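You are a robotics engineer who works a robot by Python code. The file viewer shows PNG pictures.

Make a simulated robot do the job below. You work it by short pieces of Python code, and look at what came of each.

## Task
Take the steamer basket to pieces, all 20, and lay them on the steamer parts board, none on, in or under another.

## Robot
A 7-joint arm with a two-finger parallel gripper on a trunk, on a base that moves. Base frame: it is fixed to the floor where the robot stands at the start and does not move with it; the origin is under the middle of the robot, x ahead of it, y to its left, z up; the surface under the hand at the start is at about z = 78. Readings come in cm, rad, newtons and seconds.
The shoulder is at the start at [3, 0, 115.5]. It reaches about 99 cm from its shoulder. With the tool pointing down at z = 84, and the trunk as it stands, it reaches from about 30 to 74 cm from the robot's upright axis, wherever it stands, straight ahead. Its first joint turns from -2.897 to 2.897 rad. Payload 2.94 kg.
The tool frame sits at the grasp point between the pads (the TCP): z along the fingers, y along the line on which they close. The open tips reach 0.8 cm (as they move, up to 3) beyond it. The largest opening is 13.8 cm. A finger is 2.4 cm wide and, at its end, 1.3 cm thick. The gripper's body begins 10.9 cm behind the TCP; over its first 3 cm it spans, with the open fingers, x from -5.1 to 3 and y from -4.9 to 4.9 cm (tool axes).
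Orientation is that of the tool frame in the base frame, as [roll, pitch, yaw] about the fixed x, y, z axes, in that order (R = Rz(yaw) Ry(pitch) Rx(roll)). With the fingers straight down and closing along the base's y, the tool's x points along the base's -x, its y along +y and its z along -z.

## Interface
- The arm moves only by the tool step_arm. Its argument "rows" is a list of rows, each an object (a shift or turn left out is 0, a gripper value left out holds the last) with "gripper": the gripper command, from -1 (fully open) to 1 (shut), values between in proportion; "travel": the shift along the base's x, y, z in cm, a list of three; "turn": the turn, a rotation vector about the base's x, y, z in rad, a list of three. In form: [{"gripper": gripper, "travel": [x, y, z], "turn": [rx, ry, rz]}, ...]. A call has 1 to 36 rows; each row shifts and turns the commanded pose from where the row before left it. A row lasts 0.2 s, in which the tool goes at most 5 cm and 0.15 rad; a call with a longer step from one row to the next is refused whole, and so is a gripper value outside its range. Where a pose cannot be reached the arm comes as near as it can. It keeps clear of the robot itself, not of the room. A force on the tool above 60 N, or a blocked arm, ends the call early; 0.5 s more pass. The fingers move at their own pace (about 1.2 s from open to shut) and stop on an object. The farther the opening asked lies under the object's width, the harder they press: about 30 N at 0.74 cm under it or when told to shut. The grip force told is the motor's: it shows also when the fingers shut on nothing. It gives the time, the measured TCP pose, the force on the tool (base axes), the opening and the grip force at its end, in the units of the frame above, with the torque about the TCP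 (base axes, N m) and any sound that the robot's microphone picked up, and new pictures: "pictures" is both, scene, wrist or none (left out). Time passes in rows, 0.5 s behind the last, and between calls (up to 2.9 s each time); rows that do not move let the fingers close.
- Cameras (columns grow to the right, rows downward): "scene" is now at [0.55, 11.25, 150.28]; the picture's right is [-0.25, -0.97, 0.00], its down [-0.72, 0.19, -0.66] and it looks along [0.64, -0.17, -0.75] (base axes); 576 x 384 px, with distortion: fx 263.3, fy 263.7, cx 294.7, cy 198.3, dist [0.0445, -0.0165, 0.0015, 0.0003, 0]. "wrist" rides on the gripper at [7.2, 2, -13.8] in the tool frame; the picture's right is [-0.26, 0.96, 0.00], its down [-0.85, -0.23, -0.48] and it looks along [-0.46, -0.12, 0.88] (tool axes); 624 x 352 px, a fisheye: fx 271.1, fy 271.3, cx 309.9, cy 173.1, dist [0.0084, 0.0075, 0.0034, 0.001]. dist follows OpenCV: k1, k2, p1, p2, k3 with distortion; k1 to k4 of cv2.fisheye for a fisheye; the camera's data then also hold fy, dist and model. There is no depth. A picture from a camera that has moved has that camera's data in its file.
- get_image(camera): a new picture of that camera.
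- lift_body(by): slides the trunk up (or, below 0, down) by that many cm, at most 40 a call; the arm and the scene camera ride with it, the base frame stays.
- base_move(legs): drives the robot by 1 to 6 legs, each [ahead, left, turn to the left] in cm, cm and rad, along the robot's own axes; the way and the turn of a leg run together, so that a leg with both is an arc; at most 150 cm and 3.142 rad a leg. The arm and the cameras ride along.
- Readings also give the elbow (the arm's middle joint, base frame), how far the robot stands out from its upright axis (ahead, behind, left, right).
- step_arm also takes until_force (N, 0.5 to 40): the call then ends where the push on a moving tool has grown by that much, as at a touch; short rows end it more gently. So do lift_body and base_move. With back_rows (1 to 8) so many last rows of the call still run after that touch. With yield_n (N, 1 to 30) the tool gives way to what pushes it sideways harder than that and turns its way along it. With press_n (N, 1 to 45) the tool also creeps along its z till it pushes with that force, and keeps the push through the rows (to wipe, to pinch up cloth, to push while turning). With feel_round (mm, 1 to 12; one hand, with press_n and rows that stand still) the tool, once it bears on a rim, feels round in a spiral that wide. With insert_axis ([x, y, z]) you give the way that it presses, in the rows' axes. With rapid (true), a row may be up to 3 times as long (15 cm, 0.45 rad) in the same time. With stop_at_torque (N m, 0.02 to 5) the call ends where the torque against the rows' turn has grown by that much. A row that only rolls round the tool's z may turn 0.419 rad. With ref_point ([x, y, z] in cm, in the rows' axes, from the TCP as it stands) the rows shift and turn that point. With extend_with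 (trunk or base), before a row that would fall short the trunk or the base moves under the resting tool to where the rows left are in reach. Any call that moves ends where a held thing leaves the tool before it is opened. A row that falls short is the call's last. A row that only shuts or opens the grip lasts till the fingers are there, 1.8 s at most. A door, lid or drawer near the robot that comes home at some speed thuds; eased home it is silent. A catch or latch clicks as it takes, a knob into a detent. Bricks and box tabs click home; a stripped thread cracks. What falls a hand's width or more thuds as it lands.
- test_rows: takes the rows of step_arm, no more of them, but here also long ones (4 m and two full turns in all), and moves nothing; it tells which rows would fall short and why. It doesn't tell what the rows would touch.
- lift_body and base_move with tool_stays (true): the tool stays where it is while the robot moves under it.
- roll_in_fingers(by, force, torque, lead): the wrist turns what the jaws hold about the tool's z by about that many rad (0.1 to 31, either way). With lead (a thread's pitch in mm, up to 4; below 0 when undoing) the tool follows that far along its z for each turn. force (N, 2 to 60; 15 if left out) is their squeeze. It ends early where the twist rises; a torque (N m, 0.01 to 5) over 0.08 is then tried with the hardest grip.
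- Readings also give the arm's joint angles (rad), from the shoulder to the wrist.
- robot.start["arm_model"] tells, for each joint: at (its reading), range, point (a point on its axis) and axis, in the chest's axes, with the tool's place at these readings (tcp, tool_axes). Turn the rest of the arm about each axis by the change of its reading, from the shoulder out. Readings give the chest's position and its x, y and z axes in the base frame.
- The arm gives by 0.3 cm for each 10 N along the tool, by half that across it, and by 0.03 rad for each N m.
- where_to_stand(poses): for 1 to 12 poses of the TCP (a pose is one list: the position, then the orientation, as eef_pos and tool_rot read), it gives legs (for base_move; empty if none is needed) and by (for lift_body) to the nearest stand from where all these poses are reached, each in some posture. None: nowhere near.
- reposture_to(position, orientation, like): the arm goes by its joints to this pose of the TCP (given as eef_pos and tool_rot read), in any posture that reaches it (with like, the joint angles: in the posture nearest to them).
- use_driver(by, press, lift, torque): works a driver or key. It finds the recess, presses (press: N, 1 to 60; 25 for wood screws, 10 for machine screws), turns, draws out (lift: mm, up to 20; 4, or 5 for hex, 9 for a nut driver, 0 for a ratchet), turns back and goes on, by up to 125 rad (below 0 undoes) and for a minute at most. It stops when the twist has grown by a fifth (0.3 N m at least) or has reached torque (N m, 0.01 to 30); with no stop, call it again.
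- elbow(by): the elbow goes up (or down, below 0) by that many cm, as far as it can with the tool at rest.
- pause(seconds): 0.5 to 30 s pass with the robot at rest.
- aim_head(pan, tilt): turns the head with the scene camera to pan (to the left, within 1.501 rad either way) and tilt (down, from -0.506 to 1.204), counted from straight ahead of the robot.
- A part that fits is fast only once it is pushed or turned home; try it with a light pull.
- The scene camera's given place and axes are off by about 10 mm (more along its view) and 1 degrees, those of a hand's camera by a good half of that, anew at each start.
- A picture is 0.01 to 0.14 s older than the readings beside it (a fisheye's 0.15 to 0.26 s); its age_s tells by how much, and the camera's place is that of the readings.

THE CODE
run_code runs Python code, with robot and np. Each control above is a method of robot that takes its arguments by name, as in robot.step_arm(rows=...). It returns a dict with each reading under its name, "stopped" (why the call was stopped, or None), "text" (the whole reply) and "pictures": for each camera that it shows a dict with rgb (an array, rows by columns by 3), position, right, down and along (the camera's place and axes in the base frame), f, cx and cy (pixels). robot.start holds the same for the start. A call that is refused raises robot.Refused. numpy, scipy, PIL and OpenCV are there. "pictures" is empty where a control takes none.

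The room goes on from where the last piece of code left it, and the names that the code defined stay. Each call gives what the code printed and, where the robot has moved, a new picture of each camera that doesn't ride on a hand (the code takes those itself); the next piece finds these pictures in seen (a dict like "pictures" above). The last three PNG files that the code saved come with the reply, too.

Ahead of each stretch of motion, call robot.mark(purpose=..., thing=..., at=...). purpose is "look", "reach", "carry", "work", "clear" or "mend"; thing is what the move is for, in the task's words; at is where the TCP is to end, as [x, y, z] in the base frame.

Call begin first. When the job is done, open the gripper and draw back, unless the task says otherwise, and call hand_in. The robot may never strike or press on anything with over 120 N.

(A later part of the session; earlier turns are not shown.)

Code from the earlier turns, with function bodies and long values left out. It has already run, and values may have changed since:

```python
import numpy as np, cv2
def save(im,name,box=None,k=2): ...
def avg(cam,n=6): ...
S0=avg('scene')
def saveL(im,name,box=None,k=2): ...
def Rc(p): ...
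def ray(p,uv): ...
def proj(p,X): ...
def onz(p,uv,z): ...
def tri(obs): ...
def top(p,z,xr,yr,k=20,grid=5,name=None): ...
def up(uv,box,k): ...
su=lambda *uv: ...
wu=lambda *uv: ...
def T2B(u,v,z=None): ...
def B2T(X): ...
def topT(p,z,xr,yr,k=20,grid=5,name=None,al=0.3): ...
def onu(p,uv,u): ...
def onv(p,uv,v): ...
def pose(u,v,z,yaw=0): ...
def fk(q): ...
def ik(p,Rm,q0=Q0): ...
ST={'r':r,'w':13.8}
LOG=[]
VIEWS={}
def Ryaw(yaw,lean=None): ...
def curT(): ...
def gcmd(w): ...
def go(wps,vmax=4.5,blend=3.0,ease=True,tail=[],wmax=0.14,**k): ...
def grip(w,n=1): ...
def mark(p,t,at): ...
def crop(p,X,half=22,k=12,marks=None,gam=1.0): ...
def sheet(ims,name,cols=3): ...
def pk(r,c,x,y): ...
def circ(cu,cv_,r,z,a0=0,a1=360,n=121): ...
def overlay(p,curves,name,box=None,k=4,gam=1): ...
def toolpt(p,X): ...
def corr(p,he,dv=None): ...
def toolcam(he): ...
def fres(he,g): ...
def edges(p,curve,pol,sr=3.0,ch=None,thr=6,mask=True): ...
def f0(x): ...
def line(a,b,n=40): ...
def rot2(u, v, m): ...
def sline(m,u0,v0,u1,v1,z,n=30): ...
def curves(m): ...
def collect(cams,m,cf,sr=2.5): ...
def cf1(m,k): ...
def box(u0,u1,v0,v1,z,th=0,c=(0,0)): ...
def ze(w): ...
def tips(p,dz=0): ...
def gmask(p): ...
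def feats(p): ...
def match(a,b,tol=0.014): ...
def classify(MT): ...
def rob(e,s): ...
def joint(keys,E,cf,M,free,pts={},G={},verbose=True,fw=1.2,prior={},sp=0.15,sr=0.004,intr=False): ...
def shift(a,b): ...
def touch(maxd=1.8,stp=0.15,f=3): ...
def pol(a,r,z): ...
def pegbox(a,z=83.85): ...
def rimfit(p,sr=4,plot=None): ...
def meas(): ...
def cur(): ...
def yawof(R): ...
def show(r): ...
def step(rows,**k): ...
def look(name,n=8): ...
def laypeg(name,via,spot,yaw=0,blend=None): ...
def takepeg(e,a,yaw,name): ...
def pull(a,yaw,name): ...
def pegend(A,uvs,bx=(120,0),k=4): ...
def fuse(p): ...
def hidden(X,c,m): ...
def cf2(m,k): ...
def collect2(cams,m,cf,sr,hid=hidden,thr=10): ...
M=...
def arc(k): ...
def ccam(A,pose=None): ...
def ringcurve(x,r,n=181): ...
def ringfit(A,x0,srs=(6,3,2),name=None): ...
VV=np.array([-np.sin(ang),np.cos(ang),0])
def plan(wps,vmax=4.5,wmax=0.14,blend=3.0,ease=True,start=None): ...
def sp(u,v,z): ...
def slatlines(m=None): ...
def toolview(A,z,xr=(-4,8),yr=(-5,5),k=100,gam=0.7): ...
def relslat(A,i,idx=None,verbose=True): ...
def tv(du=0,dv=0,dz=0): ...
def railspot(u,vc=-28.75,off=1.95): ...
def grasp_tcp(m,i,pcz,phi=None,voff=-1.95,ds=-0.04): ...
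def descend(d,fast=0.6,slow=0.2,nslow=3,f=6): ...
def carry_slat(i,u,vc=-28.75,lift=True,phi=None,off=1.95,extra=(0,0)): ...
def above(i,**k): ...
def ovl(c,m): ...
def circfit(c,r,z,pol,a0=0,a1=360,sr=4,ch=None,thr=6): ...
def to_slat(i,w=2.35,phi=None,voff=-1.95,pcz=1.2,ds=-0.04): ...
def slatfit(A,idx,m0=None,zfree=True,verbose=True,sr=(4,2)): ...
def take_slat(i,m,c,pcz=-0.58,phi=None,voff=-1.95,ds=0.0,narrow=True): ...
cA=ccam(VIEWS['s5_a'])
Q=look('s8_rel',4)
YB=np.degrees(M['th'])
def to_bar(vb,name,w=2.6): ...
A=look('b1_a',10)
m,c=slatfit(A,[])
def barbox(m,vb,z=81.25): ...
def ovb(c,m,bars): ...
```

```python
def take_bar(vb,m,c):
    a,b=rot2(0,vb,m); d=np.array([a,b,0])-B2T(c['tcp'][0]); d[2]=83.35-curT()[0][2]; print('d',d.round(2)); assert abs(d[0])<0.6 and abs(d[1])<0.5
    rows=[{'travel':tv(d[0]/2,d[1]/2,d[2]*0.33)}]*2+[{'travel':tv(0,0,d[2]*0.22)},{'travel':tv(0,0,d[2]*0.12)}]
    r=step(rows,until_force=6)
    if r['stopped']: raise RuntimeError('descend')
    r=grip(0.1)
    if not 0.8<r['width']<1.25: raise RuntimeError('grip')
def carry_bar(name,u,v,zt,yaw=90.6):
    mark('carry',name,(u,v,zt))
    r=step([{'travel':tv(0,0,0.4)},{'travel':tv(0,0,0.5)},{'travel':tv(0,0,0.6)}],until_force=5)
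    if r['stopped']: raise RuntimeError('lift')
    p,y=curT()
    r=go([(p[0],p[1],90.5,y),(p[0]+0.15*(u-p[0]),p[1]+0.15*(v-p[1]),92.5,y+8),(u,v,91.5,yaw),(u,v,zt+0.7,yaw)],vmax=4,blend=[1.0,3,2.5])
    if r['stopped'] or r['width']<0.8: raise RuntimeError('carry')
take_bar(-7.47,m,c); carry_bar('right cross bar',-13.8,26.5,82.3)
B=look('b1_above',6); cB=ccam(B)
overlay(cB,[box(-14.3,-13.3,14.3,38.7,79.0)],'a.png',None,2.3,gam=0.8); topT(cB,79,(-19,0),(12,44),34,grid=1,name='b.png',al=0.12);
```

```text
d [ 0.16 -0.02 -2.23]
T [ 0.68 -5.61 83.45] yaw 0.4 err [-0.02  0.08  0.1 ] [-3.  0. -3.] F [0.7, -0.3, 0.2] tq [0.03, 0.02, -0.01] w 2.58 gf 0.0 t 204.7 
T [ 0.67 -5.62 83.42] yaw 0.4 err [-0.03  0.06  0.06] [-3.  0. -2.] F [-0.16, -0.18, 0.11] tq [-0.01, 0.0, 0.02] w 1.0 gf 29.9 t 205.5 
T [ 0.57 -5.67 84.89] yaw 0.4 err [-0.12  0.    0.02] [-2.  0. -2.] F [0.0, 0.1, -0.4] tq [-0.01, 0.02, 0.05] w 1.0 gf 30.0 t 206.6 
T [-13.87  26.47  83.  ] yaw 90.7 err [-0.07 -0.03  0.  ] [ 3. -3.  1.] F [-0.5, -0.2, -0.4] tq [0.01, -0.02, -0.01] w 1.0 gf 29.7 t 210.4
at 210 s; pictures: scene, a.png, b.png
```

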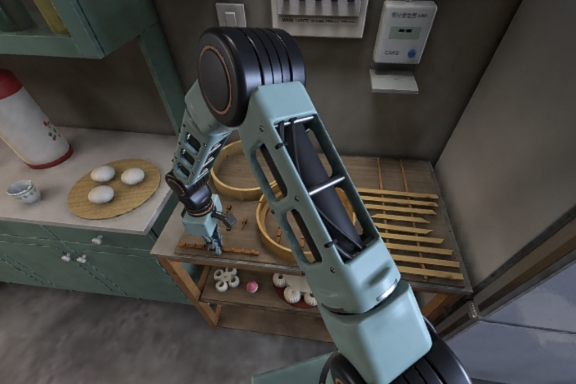

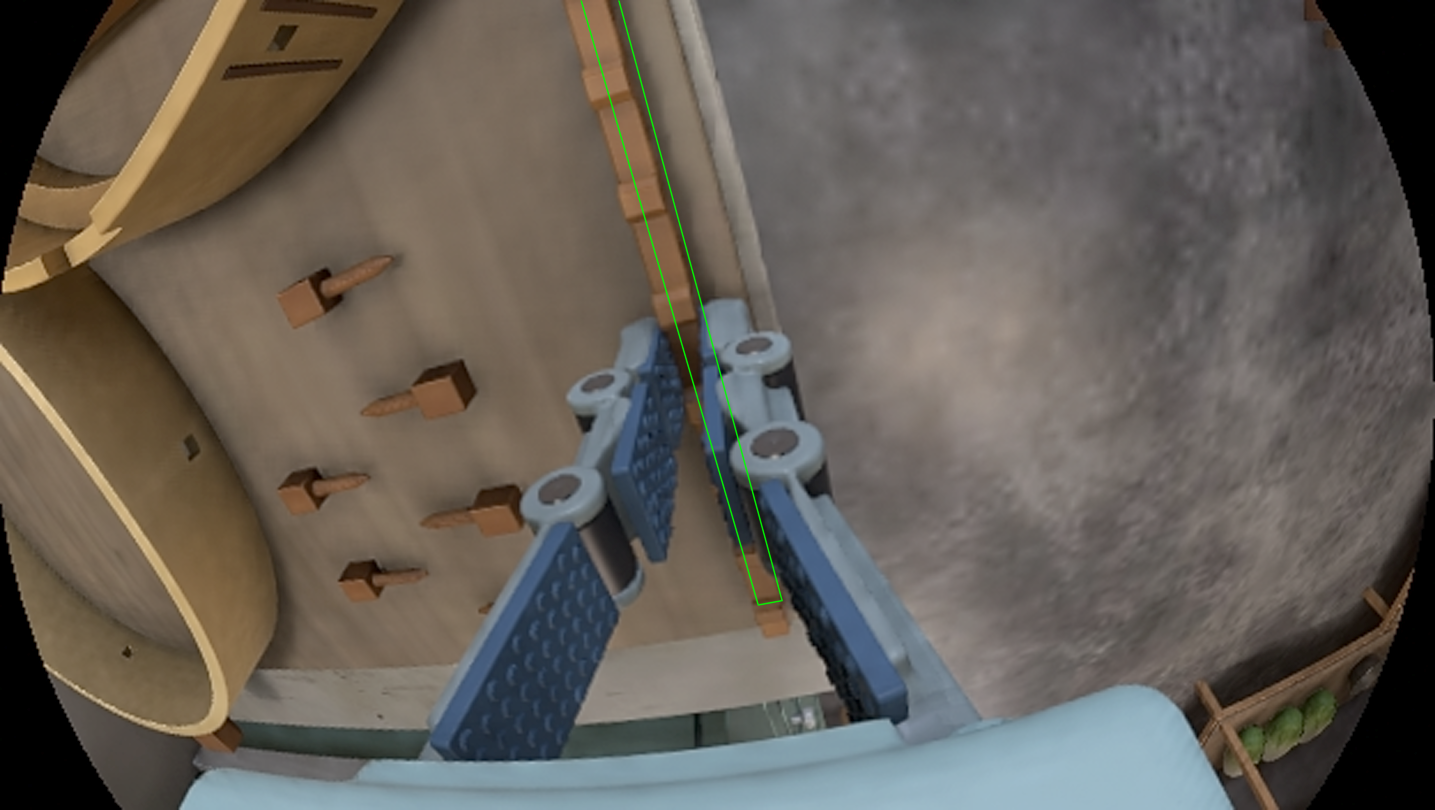

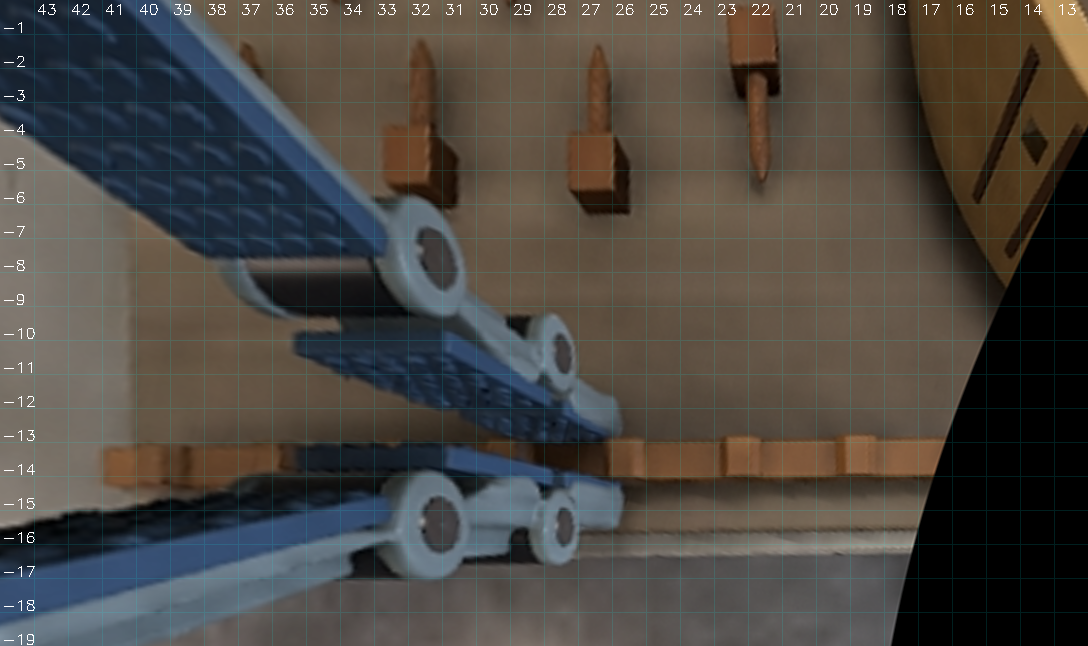

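```python
S=avg('scene',3)
saveL(S['rgb'],'a.png',(165,170,305,270),10)
ims=[topT(ccam(VIEWS[k]) ,80.2,(-10,10),(14,42),25,grid=2,al=0.12) for k in ('ring_l4','b1_a','b1_above','ring_above')]
sheet(ims,'b.png',2)
for L in LOG[-4:]: print(L['text'].replace('\n',' | '),'\n')
```

```text
time_s: 204.7 | eef_pos: [59.03, -4.66, 83.45] | tool_rot: [-3.138, 0.001, 2.765] | contact_force: [0.7, -0.3, 0.2] | ft_torque: [0.03, 0.02, -0.01] | width: 2.58 | grip_force: 0.0 | joint angles: [0.208, 0.749, -0.037, 1.887, 0.042, 0.506, 0.106] | elbow: [39.43, 0.74, 139.56] | joints allow a turn about the tool's z of: [3.665, -4.014] | trunk travel left (down, up): [-37.5, 7.9] | robot x, y, heading: [10.07, 6.55, -0.001] | stands out: [54.0, 28.3, 28.3, 28.3] | chest position: [10.33, 6.4, 115.44] | chest axes: [[1.0, 0.0, 0.0], [0.0, 1.0, 0.0], [0.0, 0.0, 1.0]] | head pan, tilt: [-0.257, 0.845] 

time_s: 205.5 | eef_pos: [59.02, -4.66, 83.42] | tool_rot: [-3.138, 0.001, 2.765] | contact_force: [0.1, -0.4, 0.5] | mean force: [-0.16, -0.18, 0.11] | ft_torque: [-0.01, 0.0, 0.02] | width: 1.0 | grip_force: 29.9 | joint angles: [0.208, 0.749, -0.037, 1.887, 0.042, 0.506, 0.106] | elbow: [39.43, 0.74, 139.56] | joints allow a turn about the tool's z of: [3.665, -4.014] | trunk travel left (down, up): [-37.5, 7.9] | robot x, y, heading: [10.07, 6.55, -0.001] | stands out: [54.0, 28.3, 28.3, 28.3] | chest position: [10.34, 6.4, 115.44] | chest axes: [[1.0, 0.0, 0.0], [0.0, 1.0, 0.0], [0.0, 0.0, 1.0]] | head pan, tilt: [-0.257, 0.845] 

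time_s: 206.6 | eef_pos: [58.91, -4.67, 84.89] | tool_rot: [-3.138, 0.001, 2.765] | contact_force: [0.0, 0.1, -0.4] | ft_torque: [-0.01, 0.02, 0.05] | width: 1.0 | grip_force: 30.0 | joint angles: [0.206, 0.717, -0.038, 1.89, 0.04, 0.534, 0.106] | elbow: [39.0, 0.74, 140.45] | joints allow a turn about the tool's z of: [3.665, -4.014] | trunk travel left (down, up): [-37.5, 7.9] | robot x, y, heading: [10.07, 6.55, -0.001] | stands out: [54.0, 28.3, 28.3, 28.3] | chest position: [10.33, 6.4, 115.44] | chest axes: [[1.0, 0.0, 0.0001], [0.0, 1.0, 0.0], [-0.0001, 0.0, 1.0]] | head pan, tilt: [-0.257, 0.845] 

time_s: 210.4 | eef_pos: [57.56, 30.54, 83.0] | tool_rot: [-3.14, 0.004, -1.943] | contact_force: [-0.5, -0.2, -0.4] | ft_torque: [0.01, -0.02, -0.01] | width: 1.0 | grip_force: 29.7 | joint angles: [-0.283, 0.836, 0.284, 1.756, -0.377, 0.597, -0.408] | elbow: [40.98, 15.51, 137.2] | joints allow a turn about the tool's z of: [4.538, -3.142] | trunk travel left (down, up): [-37.5, 7.9] | robot x, y, heading: [10.07, 6.55, -0.001] | stands out: [52.8, 28.3, 29.4, 28.3] | chest position: [10.33, 6.4, 115.44] | chest axes: [[1.0, 0.0, 0.0], [0.0, 1.0, 0.0], [0.0, 0.0, 1.0]] | head pan, tilt: [-0.257, 0.845]
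at 210 s; pictures: a.png, b.png
```

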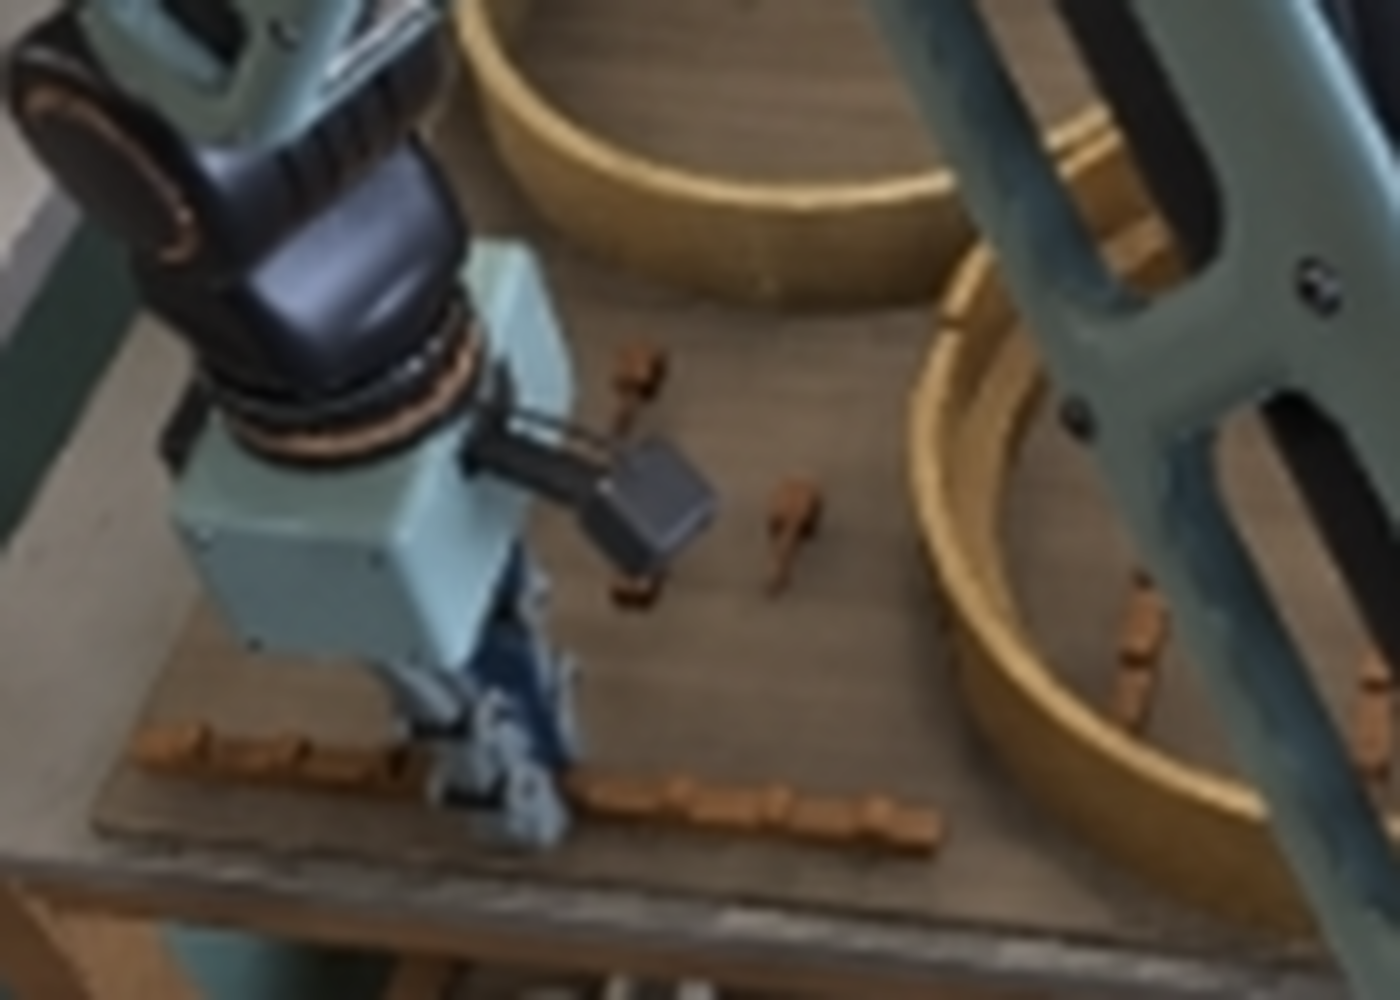

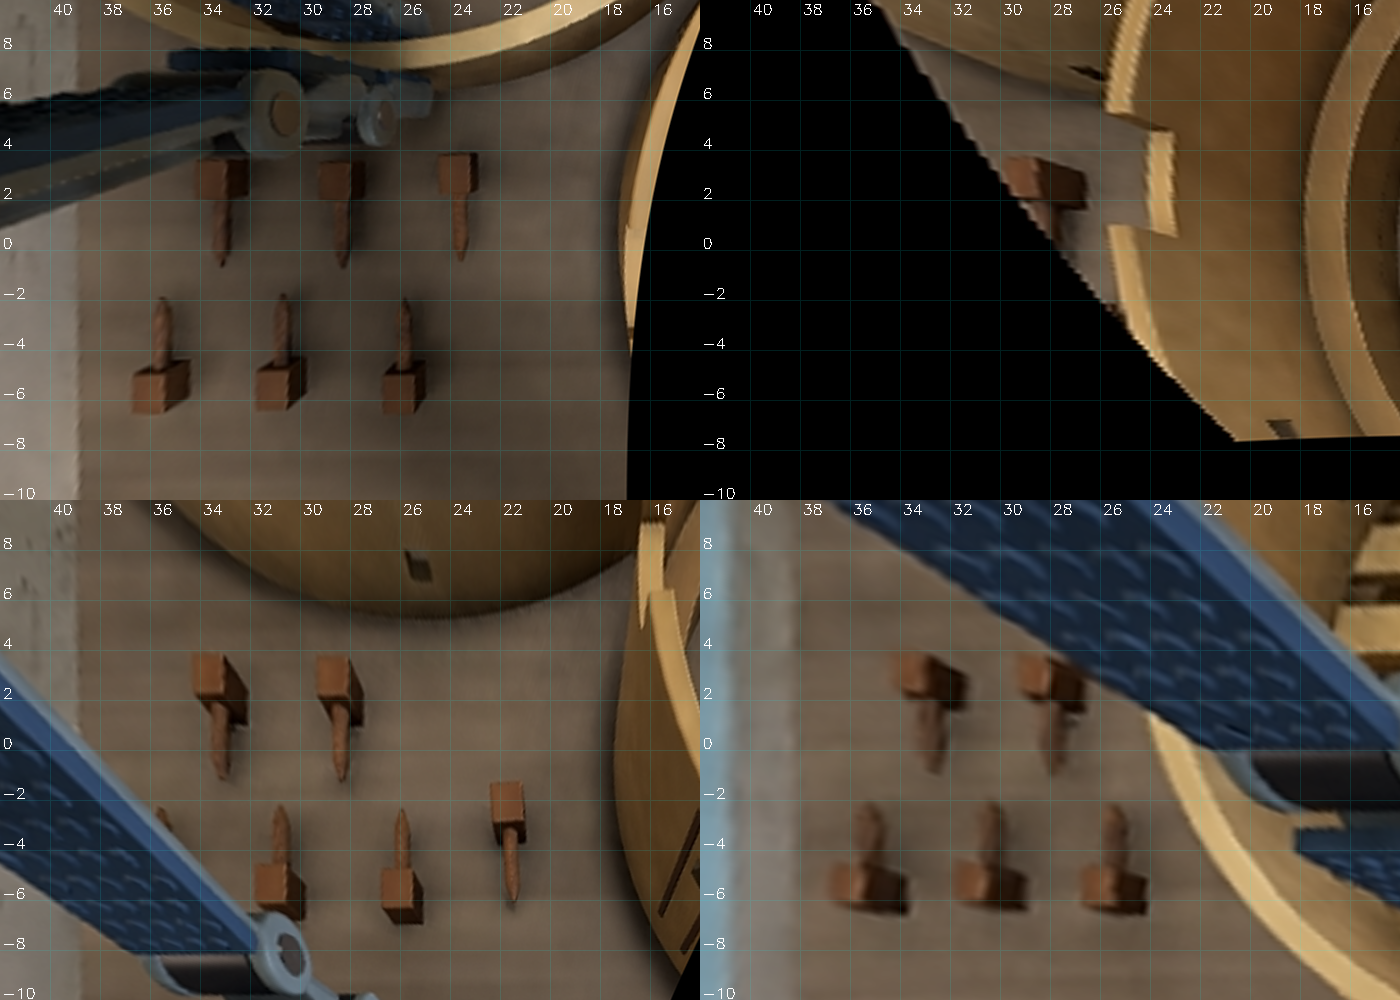

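```python
touch(1.4,0.15,3)
mark('clear','right cross bar',(-13.8,26.5,90)); grip(2.0)
Q=look('b1_rel',4)
to_bar(7.5,'left cross bar')
A=look('b2_a',10); m,c=slatfit(A,[])
sheet([overlay(Q,[],None,None,2.2,gam=0.8),ovb(c,m,(0,7.47))],'a.png',1)
S=avg('scene',3); saveL(S['rgb'],'b.png',(165,170,305,270),8)
```

```text
T [-13.9   26.57  82.6 ] yaw 90.8 err [-0.09  0.07  0.  ] [ 0. -3.  4.] F [0.1, 0.2, 1.4] tq [-0.05, 0.05, -0.01] w 1.0 gf 30.0 t 211.9 STOP:stopped in row 5: the force on the tool changed by as much as was asked; the commanded pos
T [-13.9   26.57  82.59] yaw 90.8 err [-0.09  0.07 -0.01] [ 0. -3.  4.] F [0.12, -0.43, 0.27] tq [-0.02, 0.02, -0.03] w 2.03 gf 0.2 t 212.5 
T [ 0.53  9.32 85.67] yaw 0.6 err [ 0.13 -0.01  0.07] [ 4.  5. -1.] F [0.6, 0.1, -0.3] tq [0.01, -0.03, 0.01] w 2.53 gf 0.0 t 216.1 
{'cu': 0.665, 'cv': 1.694, 'th': 0.011, 'zs': 81.69} 100 0.12 {}
at 216 s; pictures: scene, a.png, b.png
```

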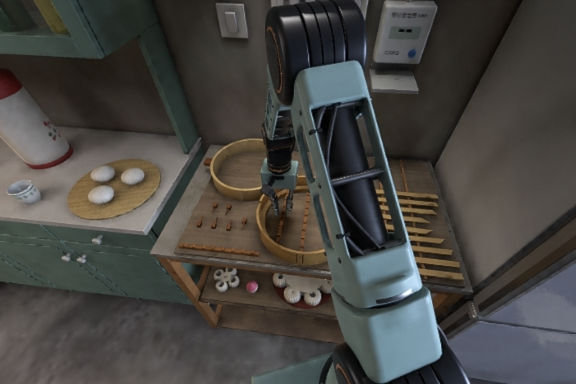

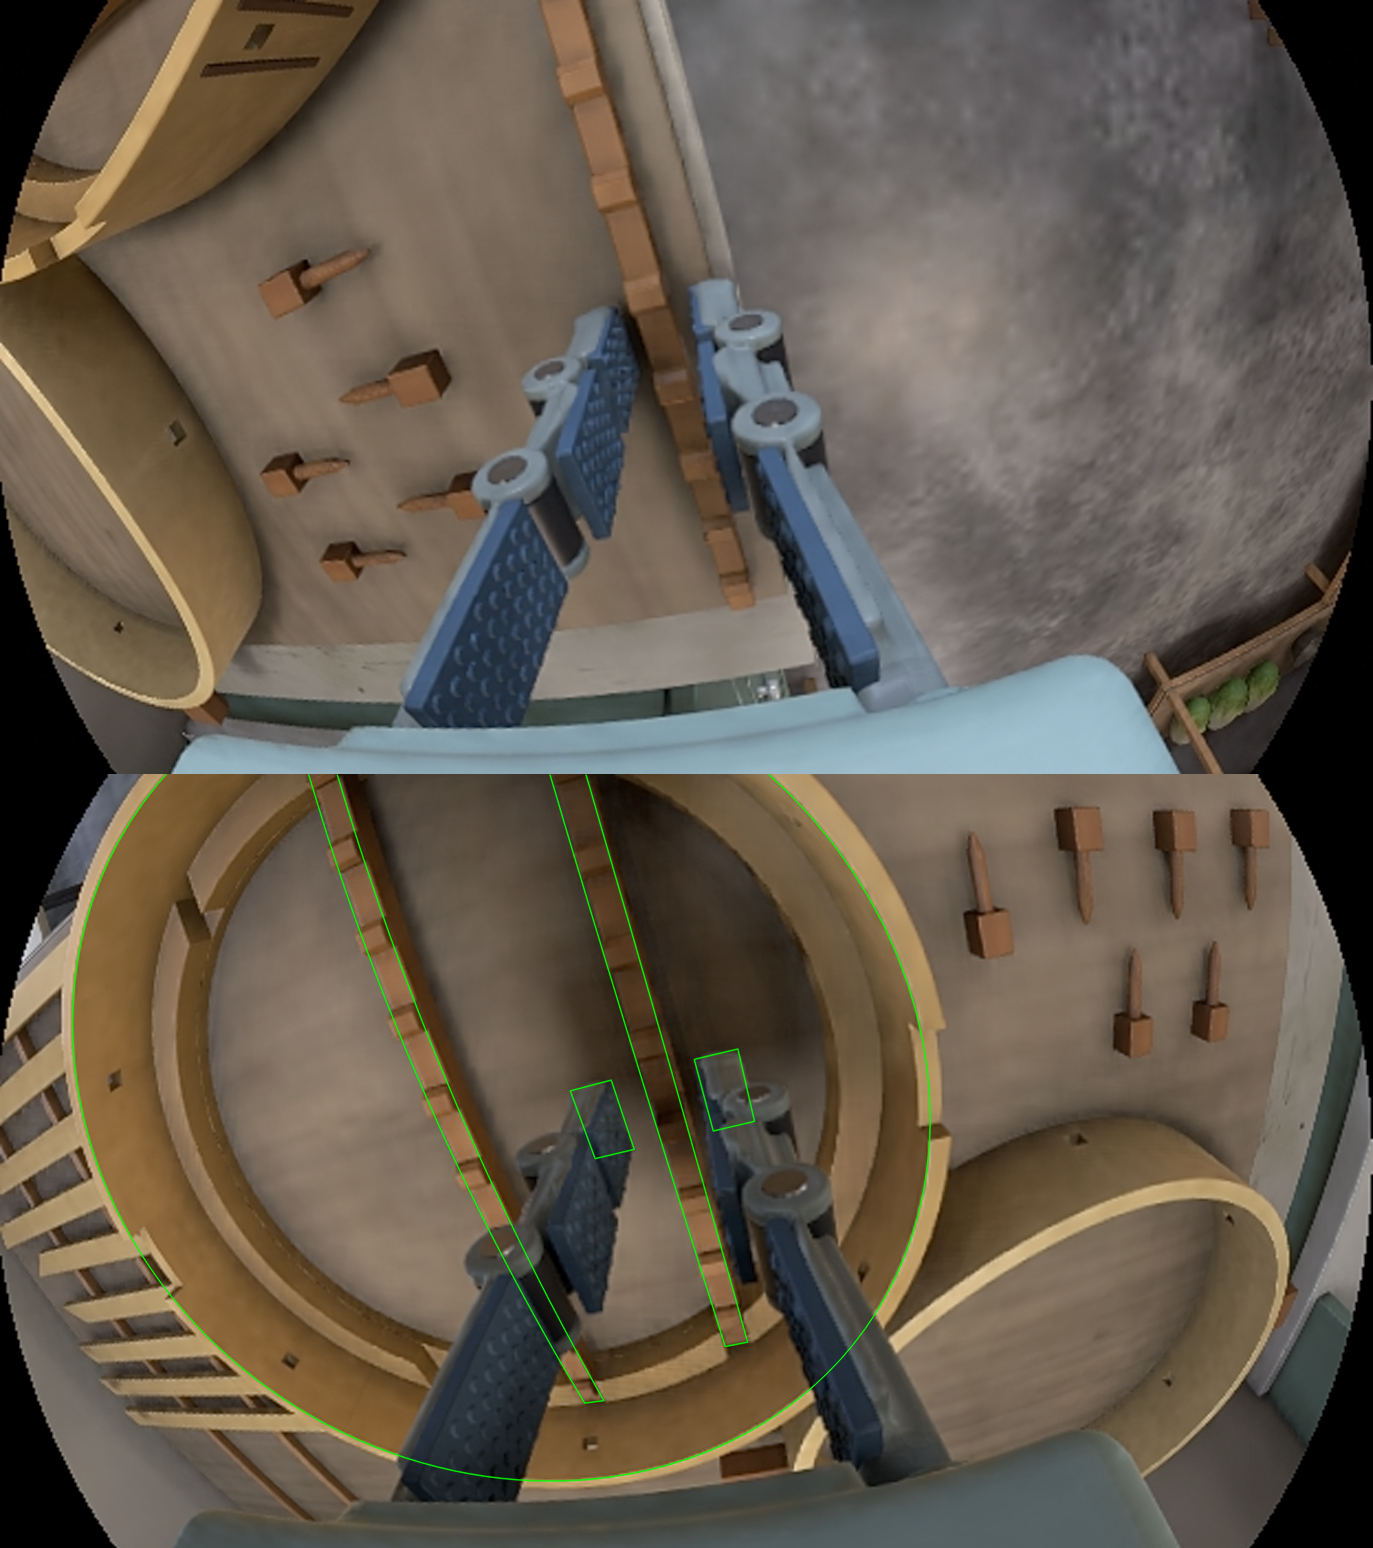

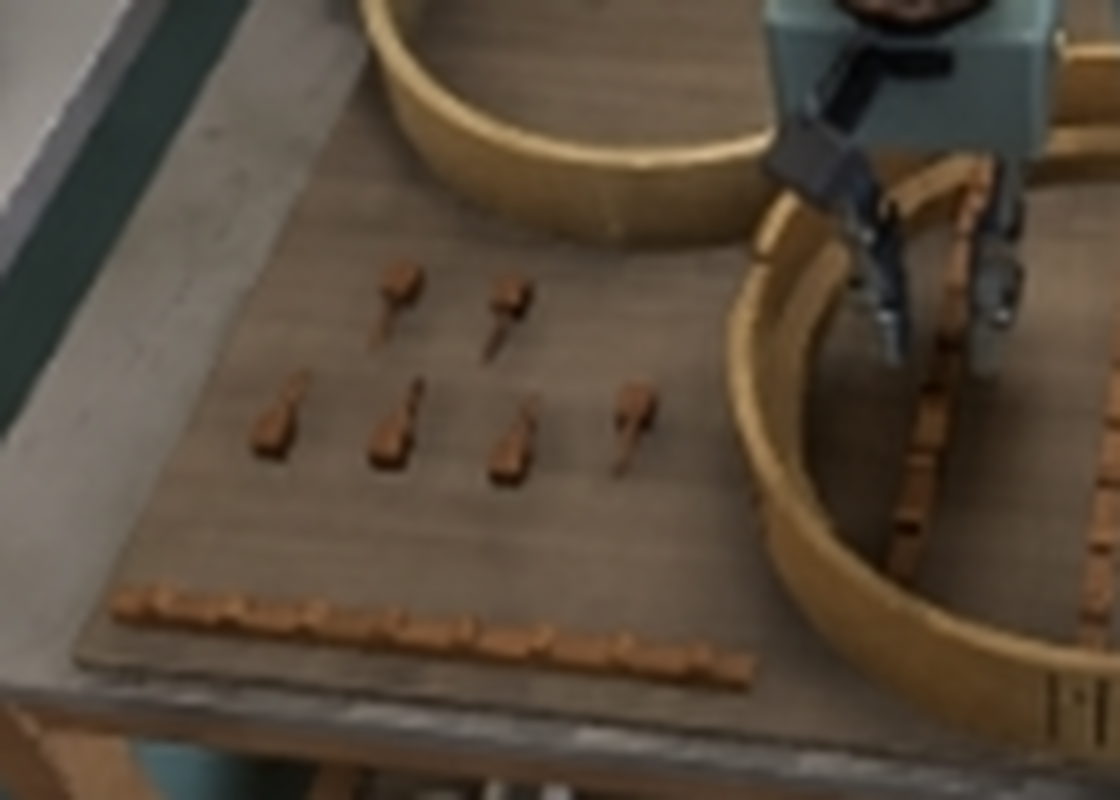

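```python
def take_bar(vb,m,c):
    a,b=rot2(0,vb,m); d=np.array([a,b,0])-B2T(c['tcp'][0]); d[2]=83.25-curT()[0][2]; print('d',d.round(2)); assert abs(d[0])<0.6 and abs(d[1])<0.5
    rows=[{'travel':tv(d[0]/2,d[1]/2,d[2]*0.33)}]*2+[{'travel':tv(0,0,d[2]*0.22)},{'travel':tv(0,0,d[2]*0.12)}]
    r=step(rows,until_force=6)
    if r['stopped']: raise RuntimeError('descend')
    r=grip(0.1)
    if not 0.8<r['width']<1.25: raise RuntimeError('grip')
take_bar(7.45,m,c); carry_bar('left cross bar',-10.45,27.1,82.45)
touch(1.4,0.15,3)
mark('clear','left cross bar',(-10.45,27.1,90)); grip(1.8)
Q=look('b2_rel',4)
def to_bar(vb,name,w=2.6):
    p,y=curT(); g=sp(0,vb,85.6); mark('reach',name,sp(0,vb,83.3)); ST['lean']=np.zeros(3)
    pre=[{'travel':tv(0,0,1.0)},{'travel':tv(0,0,2.2)}]; p0,R0=cur(); p0=p0+[0,0,3.2]
    rows,e=plan([(p[0],p[1],91.5,y-8,w),(g[0],g[1],92,YB+8,w),g+(YB,w)],blend=[2.5,2.5],vmax=4.2,wmax=0.135,start=(p0,R0))
    r=step(pre+rows+[{}]); ST['yaw']=e[3]; ST['w']=e[4]; return r
to_bar(0,'middle cross bar')
A=look('b3_a',10); m,c=slatfit(A,[])
sheet([overlay(Q,[],None,None,2.2,gam=0.8),ovb(c,m,(0,))],'a.png',1)
S=avg('scene',3); saveL(S['rgb'],'b.png',(340,0,460,110),8); saveL(S0['rgb'],'c.png',(300,0,420,110),8)
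```

```text
d [ 0.11 -0.16 -2.36]
T [ 0.51  9.08 83.15] yaw 0.9 err [-0.03 -0.08 -0.1 ] [3. 5. 4.] F [0.4, 0.7, -0.1] tq [-0.01, 0.05, 0.01] w 2.53 gf 0.1 t 217.5 
T [ 0.51  9.09 83.14] yaw 0.4 err [-0.02 -0.06 -0.09] [ 2.  2. -5.] F [0.02, 0.26, -0.05] tq [0.0, -0.04, 0.03] w 1.02 gf 29.5 t 218.2 
T [ 0.39  9.15 84.62] yaw 0.4 err [-0.13  0.01 -0.1 ] [ 2.  1. -4.] F [-0.2, 0.1, 0.1] tq [0.0, 0.01, -0.03] w 1.02 gf 29.8 t 219.3 
T [-10.38  27.16  83.03] yaw 90.6 err [ 0.07  0.06 -0.12] [4. 0. 0.] F [0.5, 0.1, -0.3] tq [-0.05, 0.01, 0.0] w 1.02 gf 30.1 t 222.9 
T [-10.41  27.04  82.39] yaw 90.5 err [ 0.03 -0.07  0.  ] [-4.  2. -2.] F [-0.3, 0.0, 0.9] tq [0.13, 0.0, 0.03] w 1.02 gf 30.4 t 224.8 STOP:stopped in row 7: the force on the tool changed by as much as was asked; the commanded pos
T [-10.39  27.02  82.35] yaw 90.5 err [ 0.05 -0.09 -0.04] [-3.  2. -2.] F [0.08, 0.08, 0.25] tq [-0.01, -0.01, 0.0] w 1.83 gf 0.3 t 225.6 
T [ 0.63  1.78 85.66] yaw 0.9 err [ 0.15 -0.05  0.06] [0. 2. 5.] F [-0.4, 0.0, 0.0] tq [0.04, 0.0, 0.01] w 2.52 gf 0.1 t 229.3 
{'cu': 0.594, 'cv': 1.685, 'th': 0.011, 'zs': 81.852} 101 0.11 {}
at 229 s; pictures: scene, a.png, b.png, c.png
```

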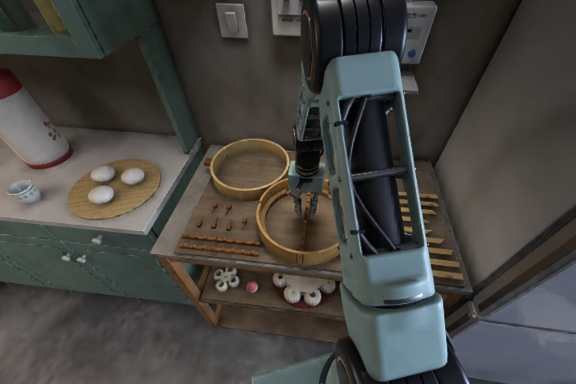

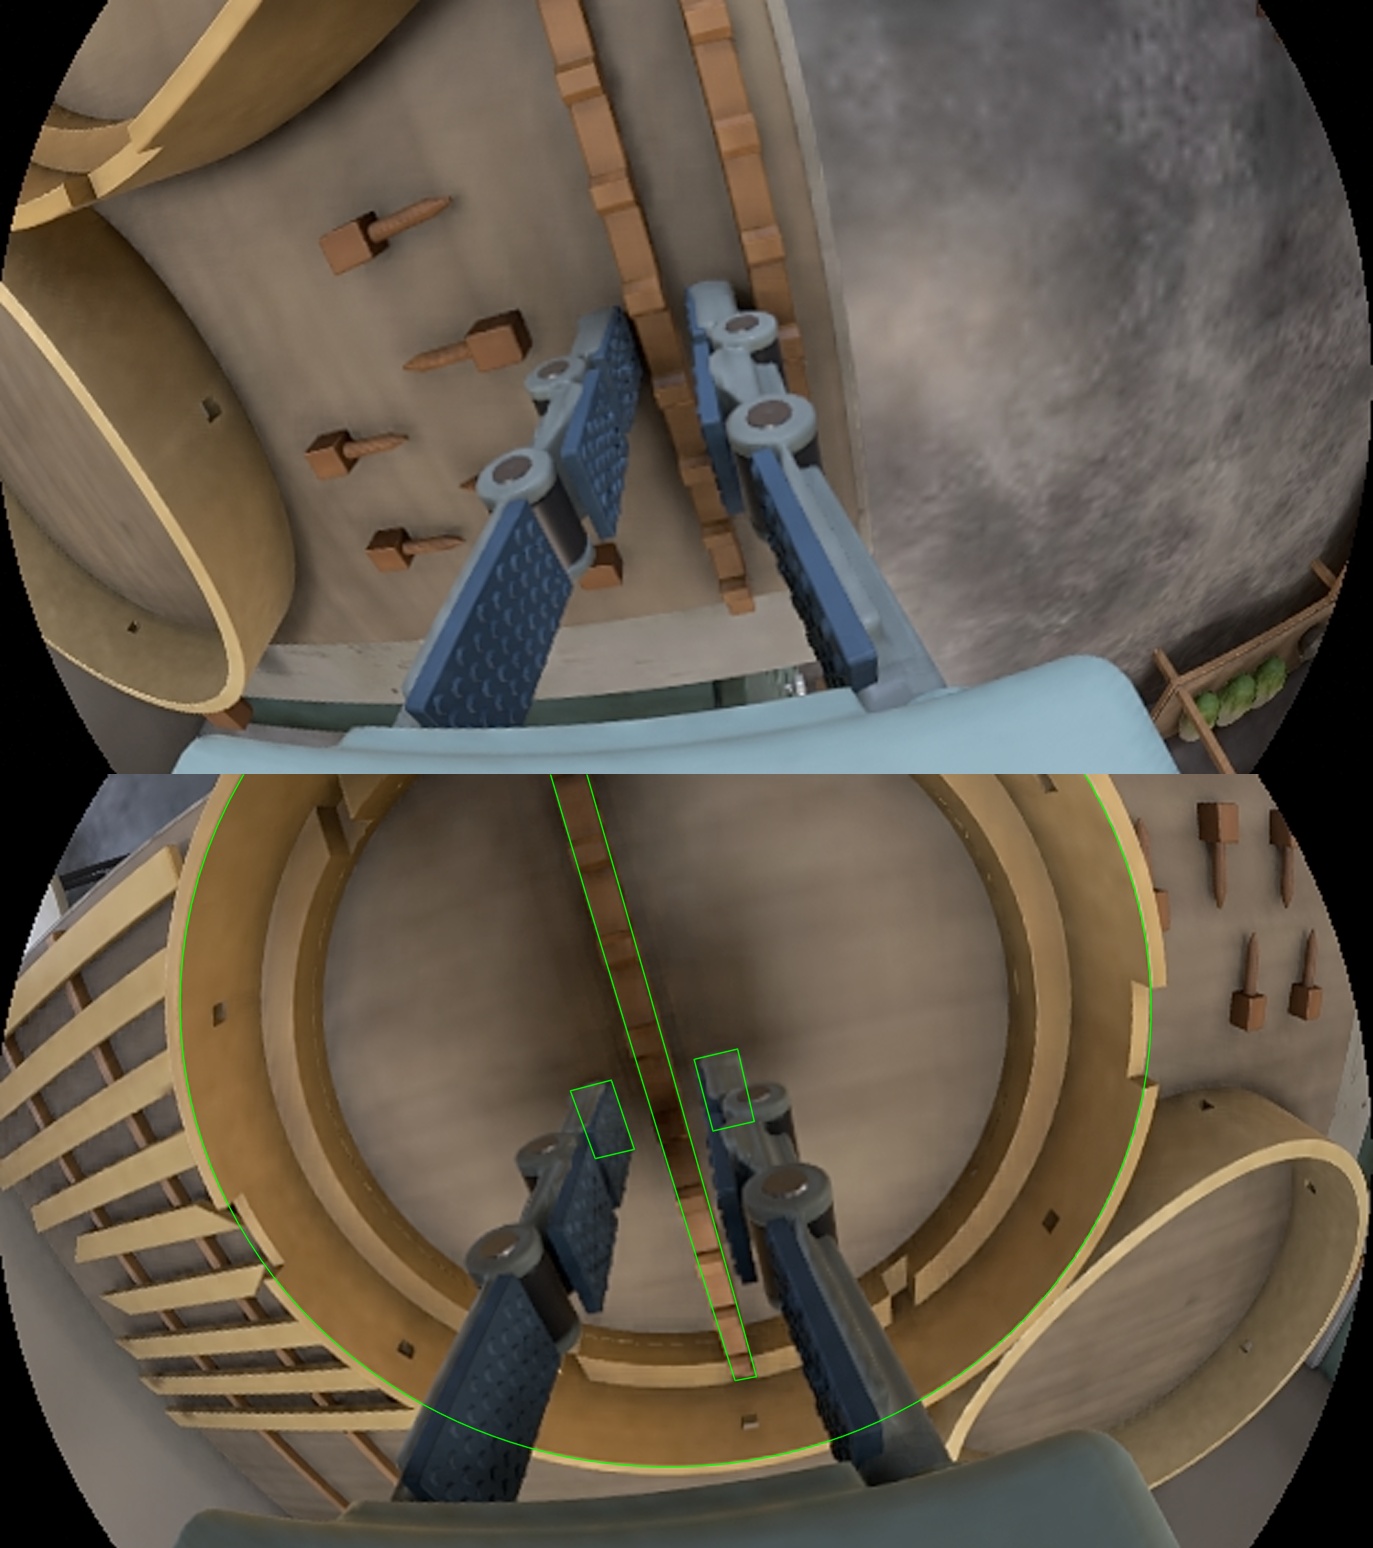

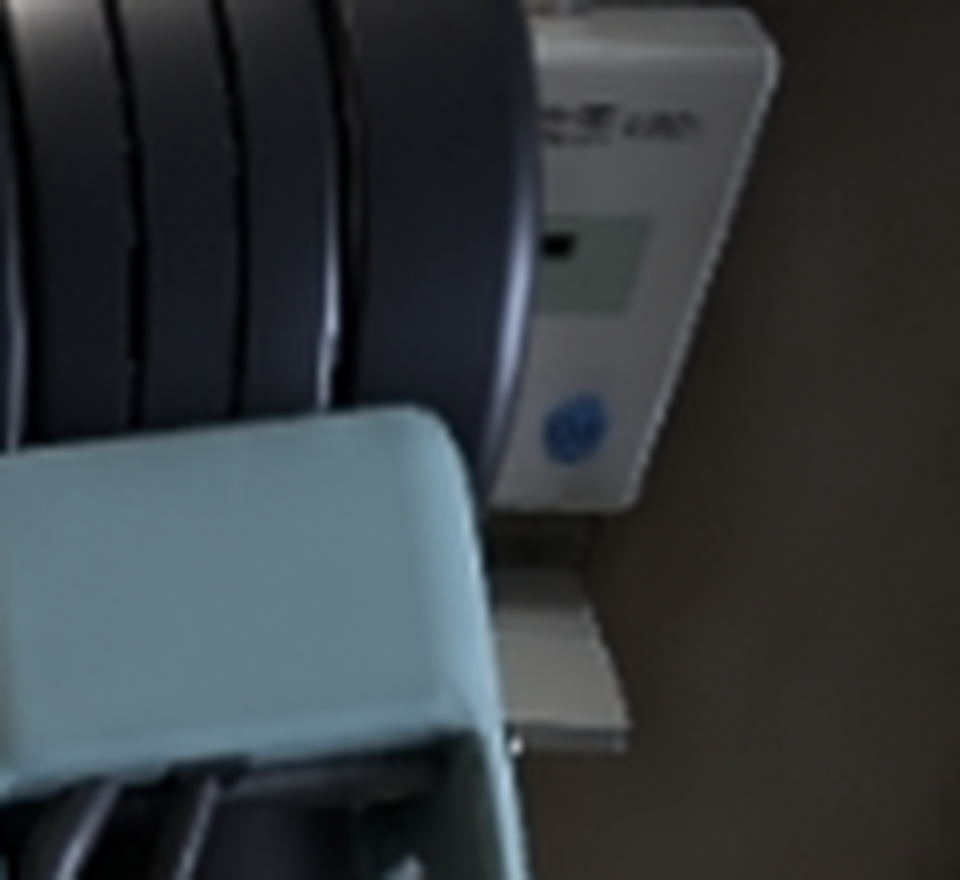

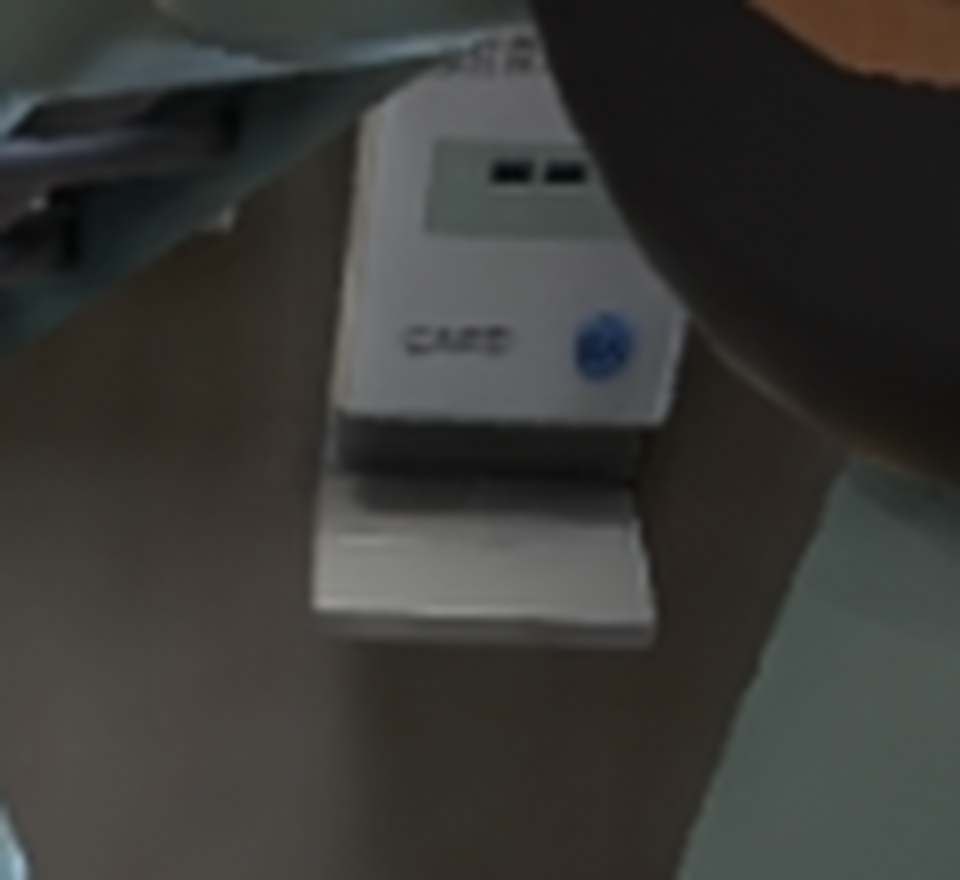

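```python
for n,a,b in (('front',(628,730),(654,620)),('back',(583,570),(632,490)),('button',(577,428),(603,345))):
    X,e=tri([(S,up(a,(340,0),8)),(S0,up(b,(300,0),8))]); print(n,B2T(X).round(1),e)
for uw in (37.5,38.5,40):
    bk=onu(S,up((583,570),(340,0),8),uw)[0]; print(bk.round(1),B2T(onz(S,up((628,730),(340,0),8),bk[2]))[0].round(1))
rows,e=plan([(0.5,1.8,92,0),(20.2,-28.0,90,90.6),(20.2,-28.0,83,90.6)]); print(robot.test_rows(rows=rows)['text'])
```

```text
front [ 25.6 -28.8 113.5] [array([ 0.2, -0.6]), array([-0.2,  0.5])]
back [ 38.  -28.9 113.7] [array([-0.2,  0.2]), array([ 0.2, -0.2])]
button [ 33.6 -25.9 120.4] [array([-0.1, -0.1]), array([0.1, 0.1])]
[ 37.5 -28.8 114. ] [ 24.3 -28.3 114. ]
[ 38.5 -29.1 113.6] [ 25.2 -28.6 113.6]
[ 40.  -29.6 113. ] [ 26.4 -29.  113. ]
every row is in reach
at 229 s; pictures: scene
```

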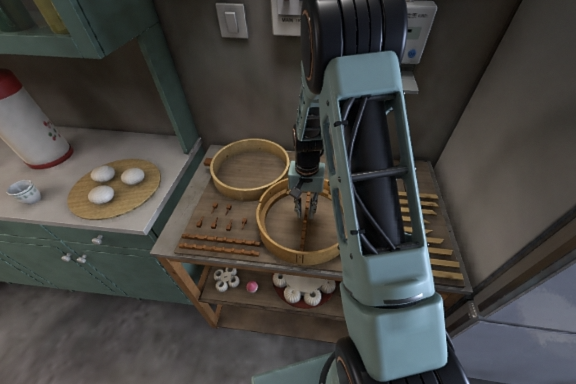

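```python
take_bar(0,m,c)
tgt=(20.0,-28.0)
mark('carry','middle cross bar',tgt+(83.3,))
r=step([{'travel':tv(0,0,0.4)},{'travel':tv(0,0,0.5)},{'travel':tv(0,0,0.6)}],until_force=5); assert not r['stopped']
pre=[{'travel':tv(0,0,1.2)},{'travel':tv(0,0,1.6)},{'travel':tv(0,0,2.0)}]; p0,R0=cur(); p0=p0+[0,0,4.8]; p=B2T(p0); y=curT()[1]
ST['lean']=-np.radians(11)*VV
rows,e=plan([(p[0]+0.5,p[1]-1.0,92.5,y+4),(15.5,-27.5,91,88),tgt+(87.5,90.6),tgt+(84.0,90.6)],vmax=3.8,wmax=0.13,blend=[1.5,3,1.5],start=(p0,R0))
print(len(rows),robot.test_rows(rows=pre+rows)['text'])
r=step(pre+rows); ST['yaw']=e[3]
assert not r['stopped'] and r['width']>0.8
touch(1.4,0.15,3)
B=look('b3_down',6); overlay(B,[],'a.png',None,2.3,gam=0.8);
```

```text
d [ 0.   -0.13 -2.36]
T [ 0.58  1.78 83.05] yaw 0.3 err [ 0.07  0.08 -0.2 ] [ 2.  3. -6.] F [0.1, 0.3, 0.6] tq [0.01, -0.04, -0.01] w 2.52 gf 0.0 t 230.6 
T [ 0.59  1.78 83.05] yaw 0.3 err [ 0.07  0.07 -0.17] [ 2.  3. -5.] F [0.16, 0.0, 0.01] tq [0.0, -0.01, 0.01] w 1.0 gf 29.7 t 231.8 
T [ 0.52  1.75 84.66] yaw 0.3 err [-0.    0.04 -0.03] [ 1.  0. -5.] F [-0.1, 0.0, 0.0] tq [-0.02, -0.01, 0.01] w 1.0 gf 29.7 t 232.8 
16 every row is in reach
T [ 19.96 -28.04  84.01] yaw 90.6 err [-0.04 -0.04  0.01] [ 2. -0.  0.] F [0.1, -0.3, -0.2] tq [-0.01, 0.0, 0.01] w 1.0 gf 30.1 t 237.2 
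T [ 20.03 -28.08  83.26] yaw 90.6 err [ 0.03 -0.08  0.  ] [ 2. -0.  0.] F [0.7, 0.3, 0.3] tq [0.0, 0.05, 0.01] w 1.0 gf 29.9 t 239.1 STOP:stopped in row 7: the force on the tool changed by as much as was asked; the commanded pos
at 239 s; pictures: scene, a.png
```

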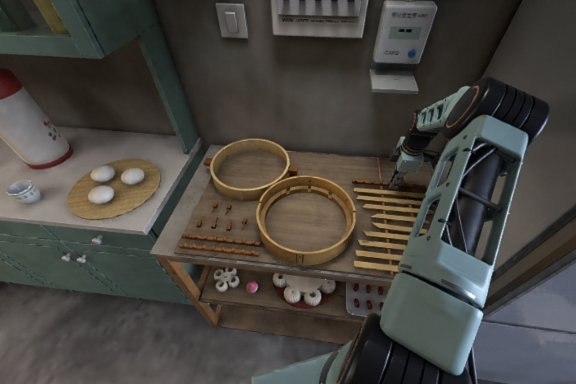

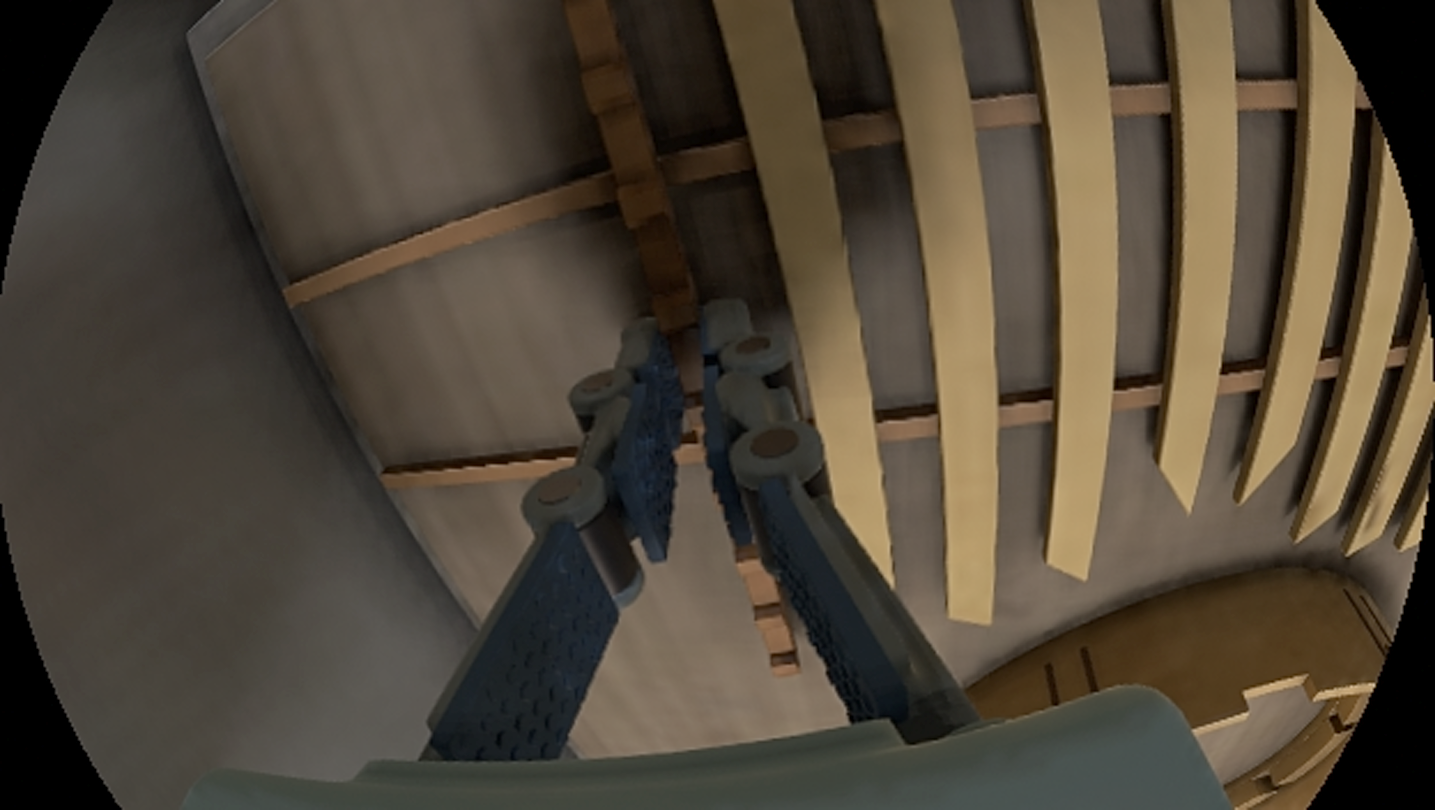

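```python
mark('clear','middle cross bar',(-10,-2,112))
grip(1.8)
pre=[{'travel':tv(-0.15,0,0.9)},{'travel':tv(-0.45,0,2.2)}]; p0,R0=cur(); p0=p0+tv(-0.6,0,3.1); p=B2T(p0)
ST['lean']=np.zeros(3)
rows,e=plan([(p[0]-3,p[1]+0.5,92,88,3.0),(-10,-2,112,14,13.8)],vmax=4.5,blend=3,start=(p0,R0))
r=step(pre+rows+[{},{}]); ST['yaw']=e[3]; ST['w']=13.8
F=look('final',16); cF=ccam(F)
overlay(F,[],'a.png',None,2.5,gam=0.85)
topT(cF,80,(-19,40),(-48,46),16,grid=5,name='b.png',al=0.1)
S=avg('scene',3); saveL(S['rgb'],'c.png',(150,120,480,300),4.6)
```

```text
T [ 20.03 -28.08  83.25] yaw 90.6 err [ 0.03 -0.08 -0.01] [ 2. -0.  0.] F [0.22, 0.13, 0.18] tq [0.01, -0.01, -0.02] w 1.83 gf 0.1 t 239.7 
T [ -9.88  -2.1  111.88] yaw 14.2 err [ 0.12 -0.1  -0.12] [ 3. -2.  4.] F [-0.42, 0.49, 0.07] tq [-0.01, 0.01, 0.0] w 13.57 gf 0.1 t 243.3
at 243 s; pictures: scene, a.png, b.png, c.png
```

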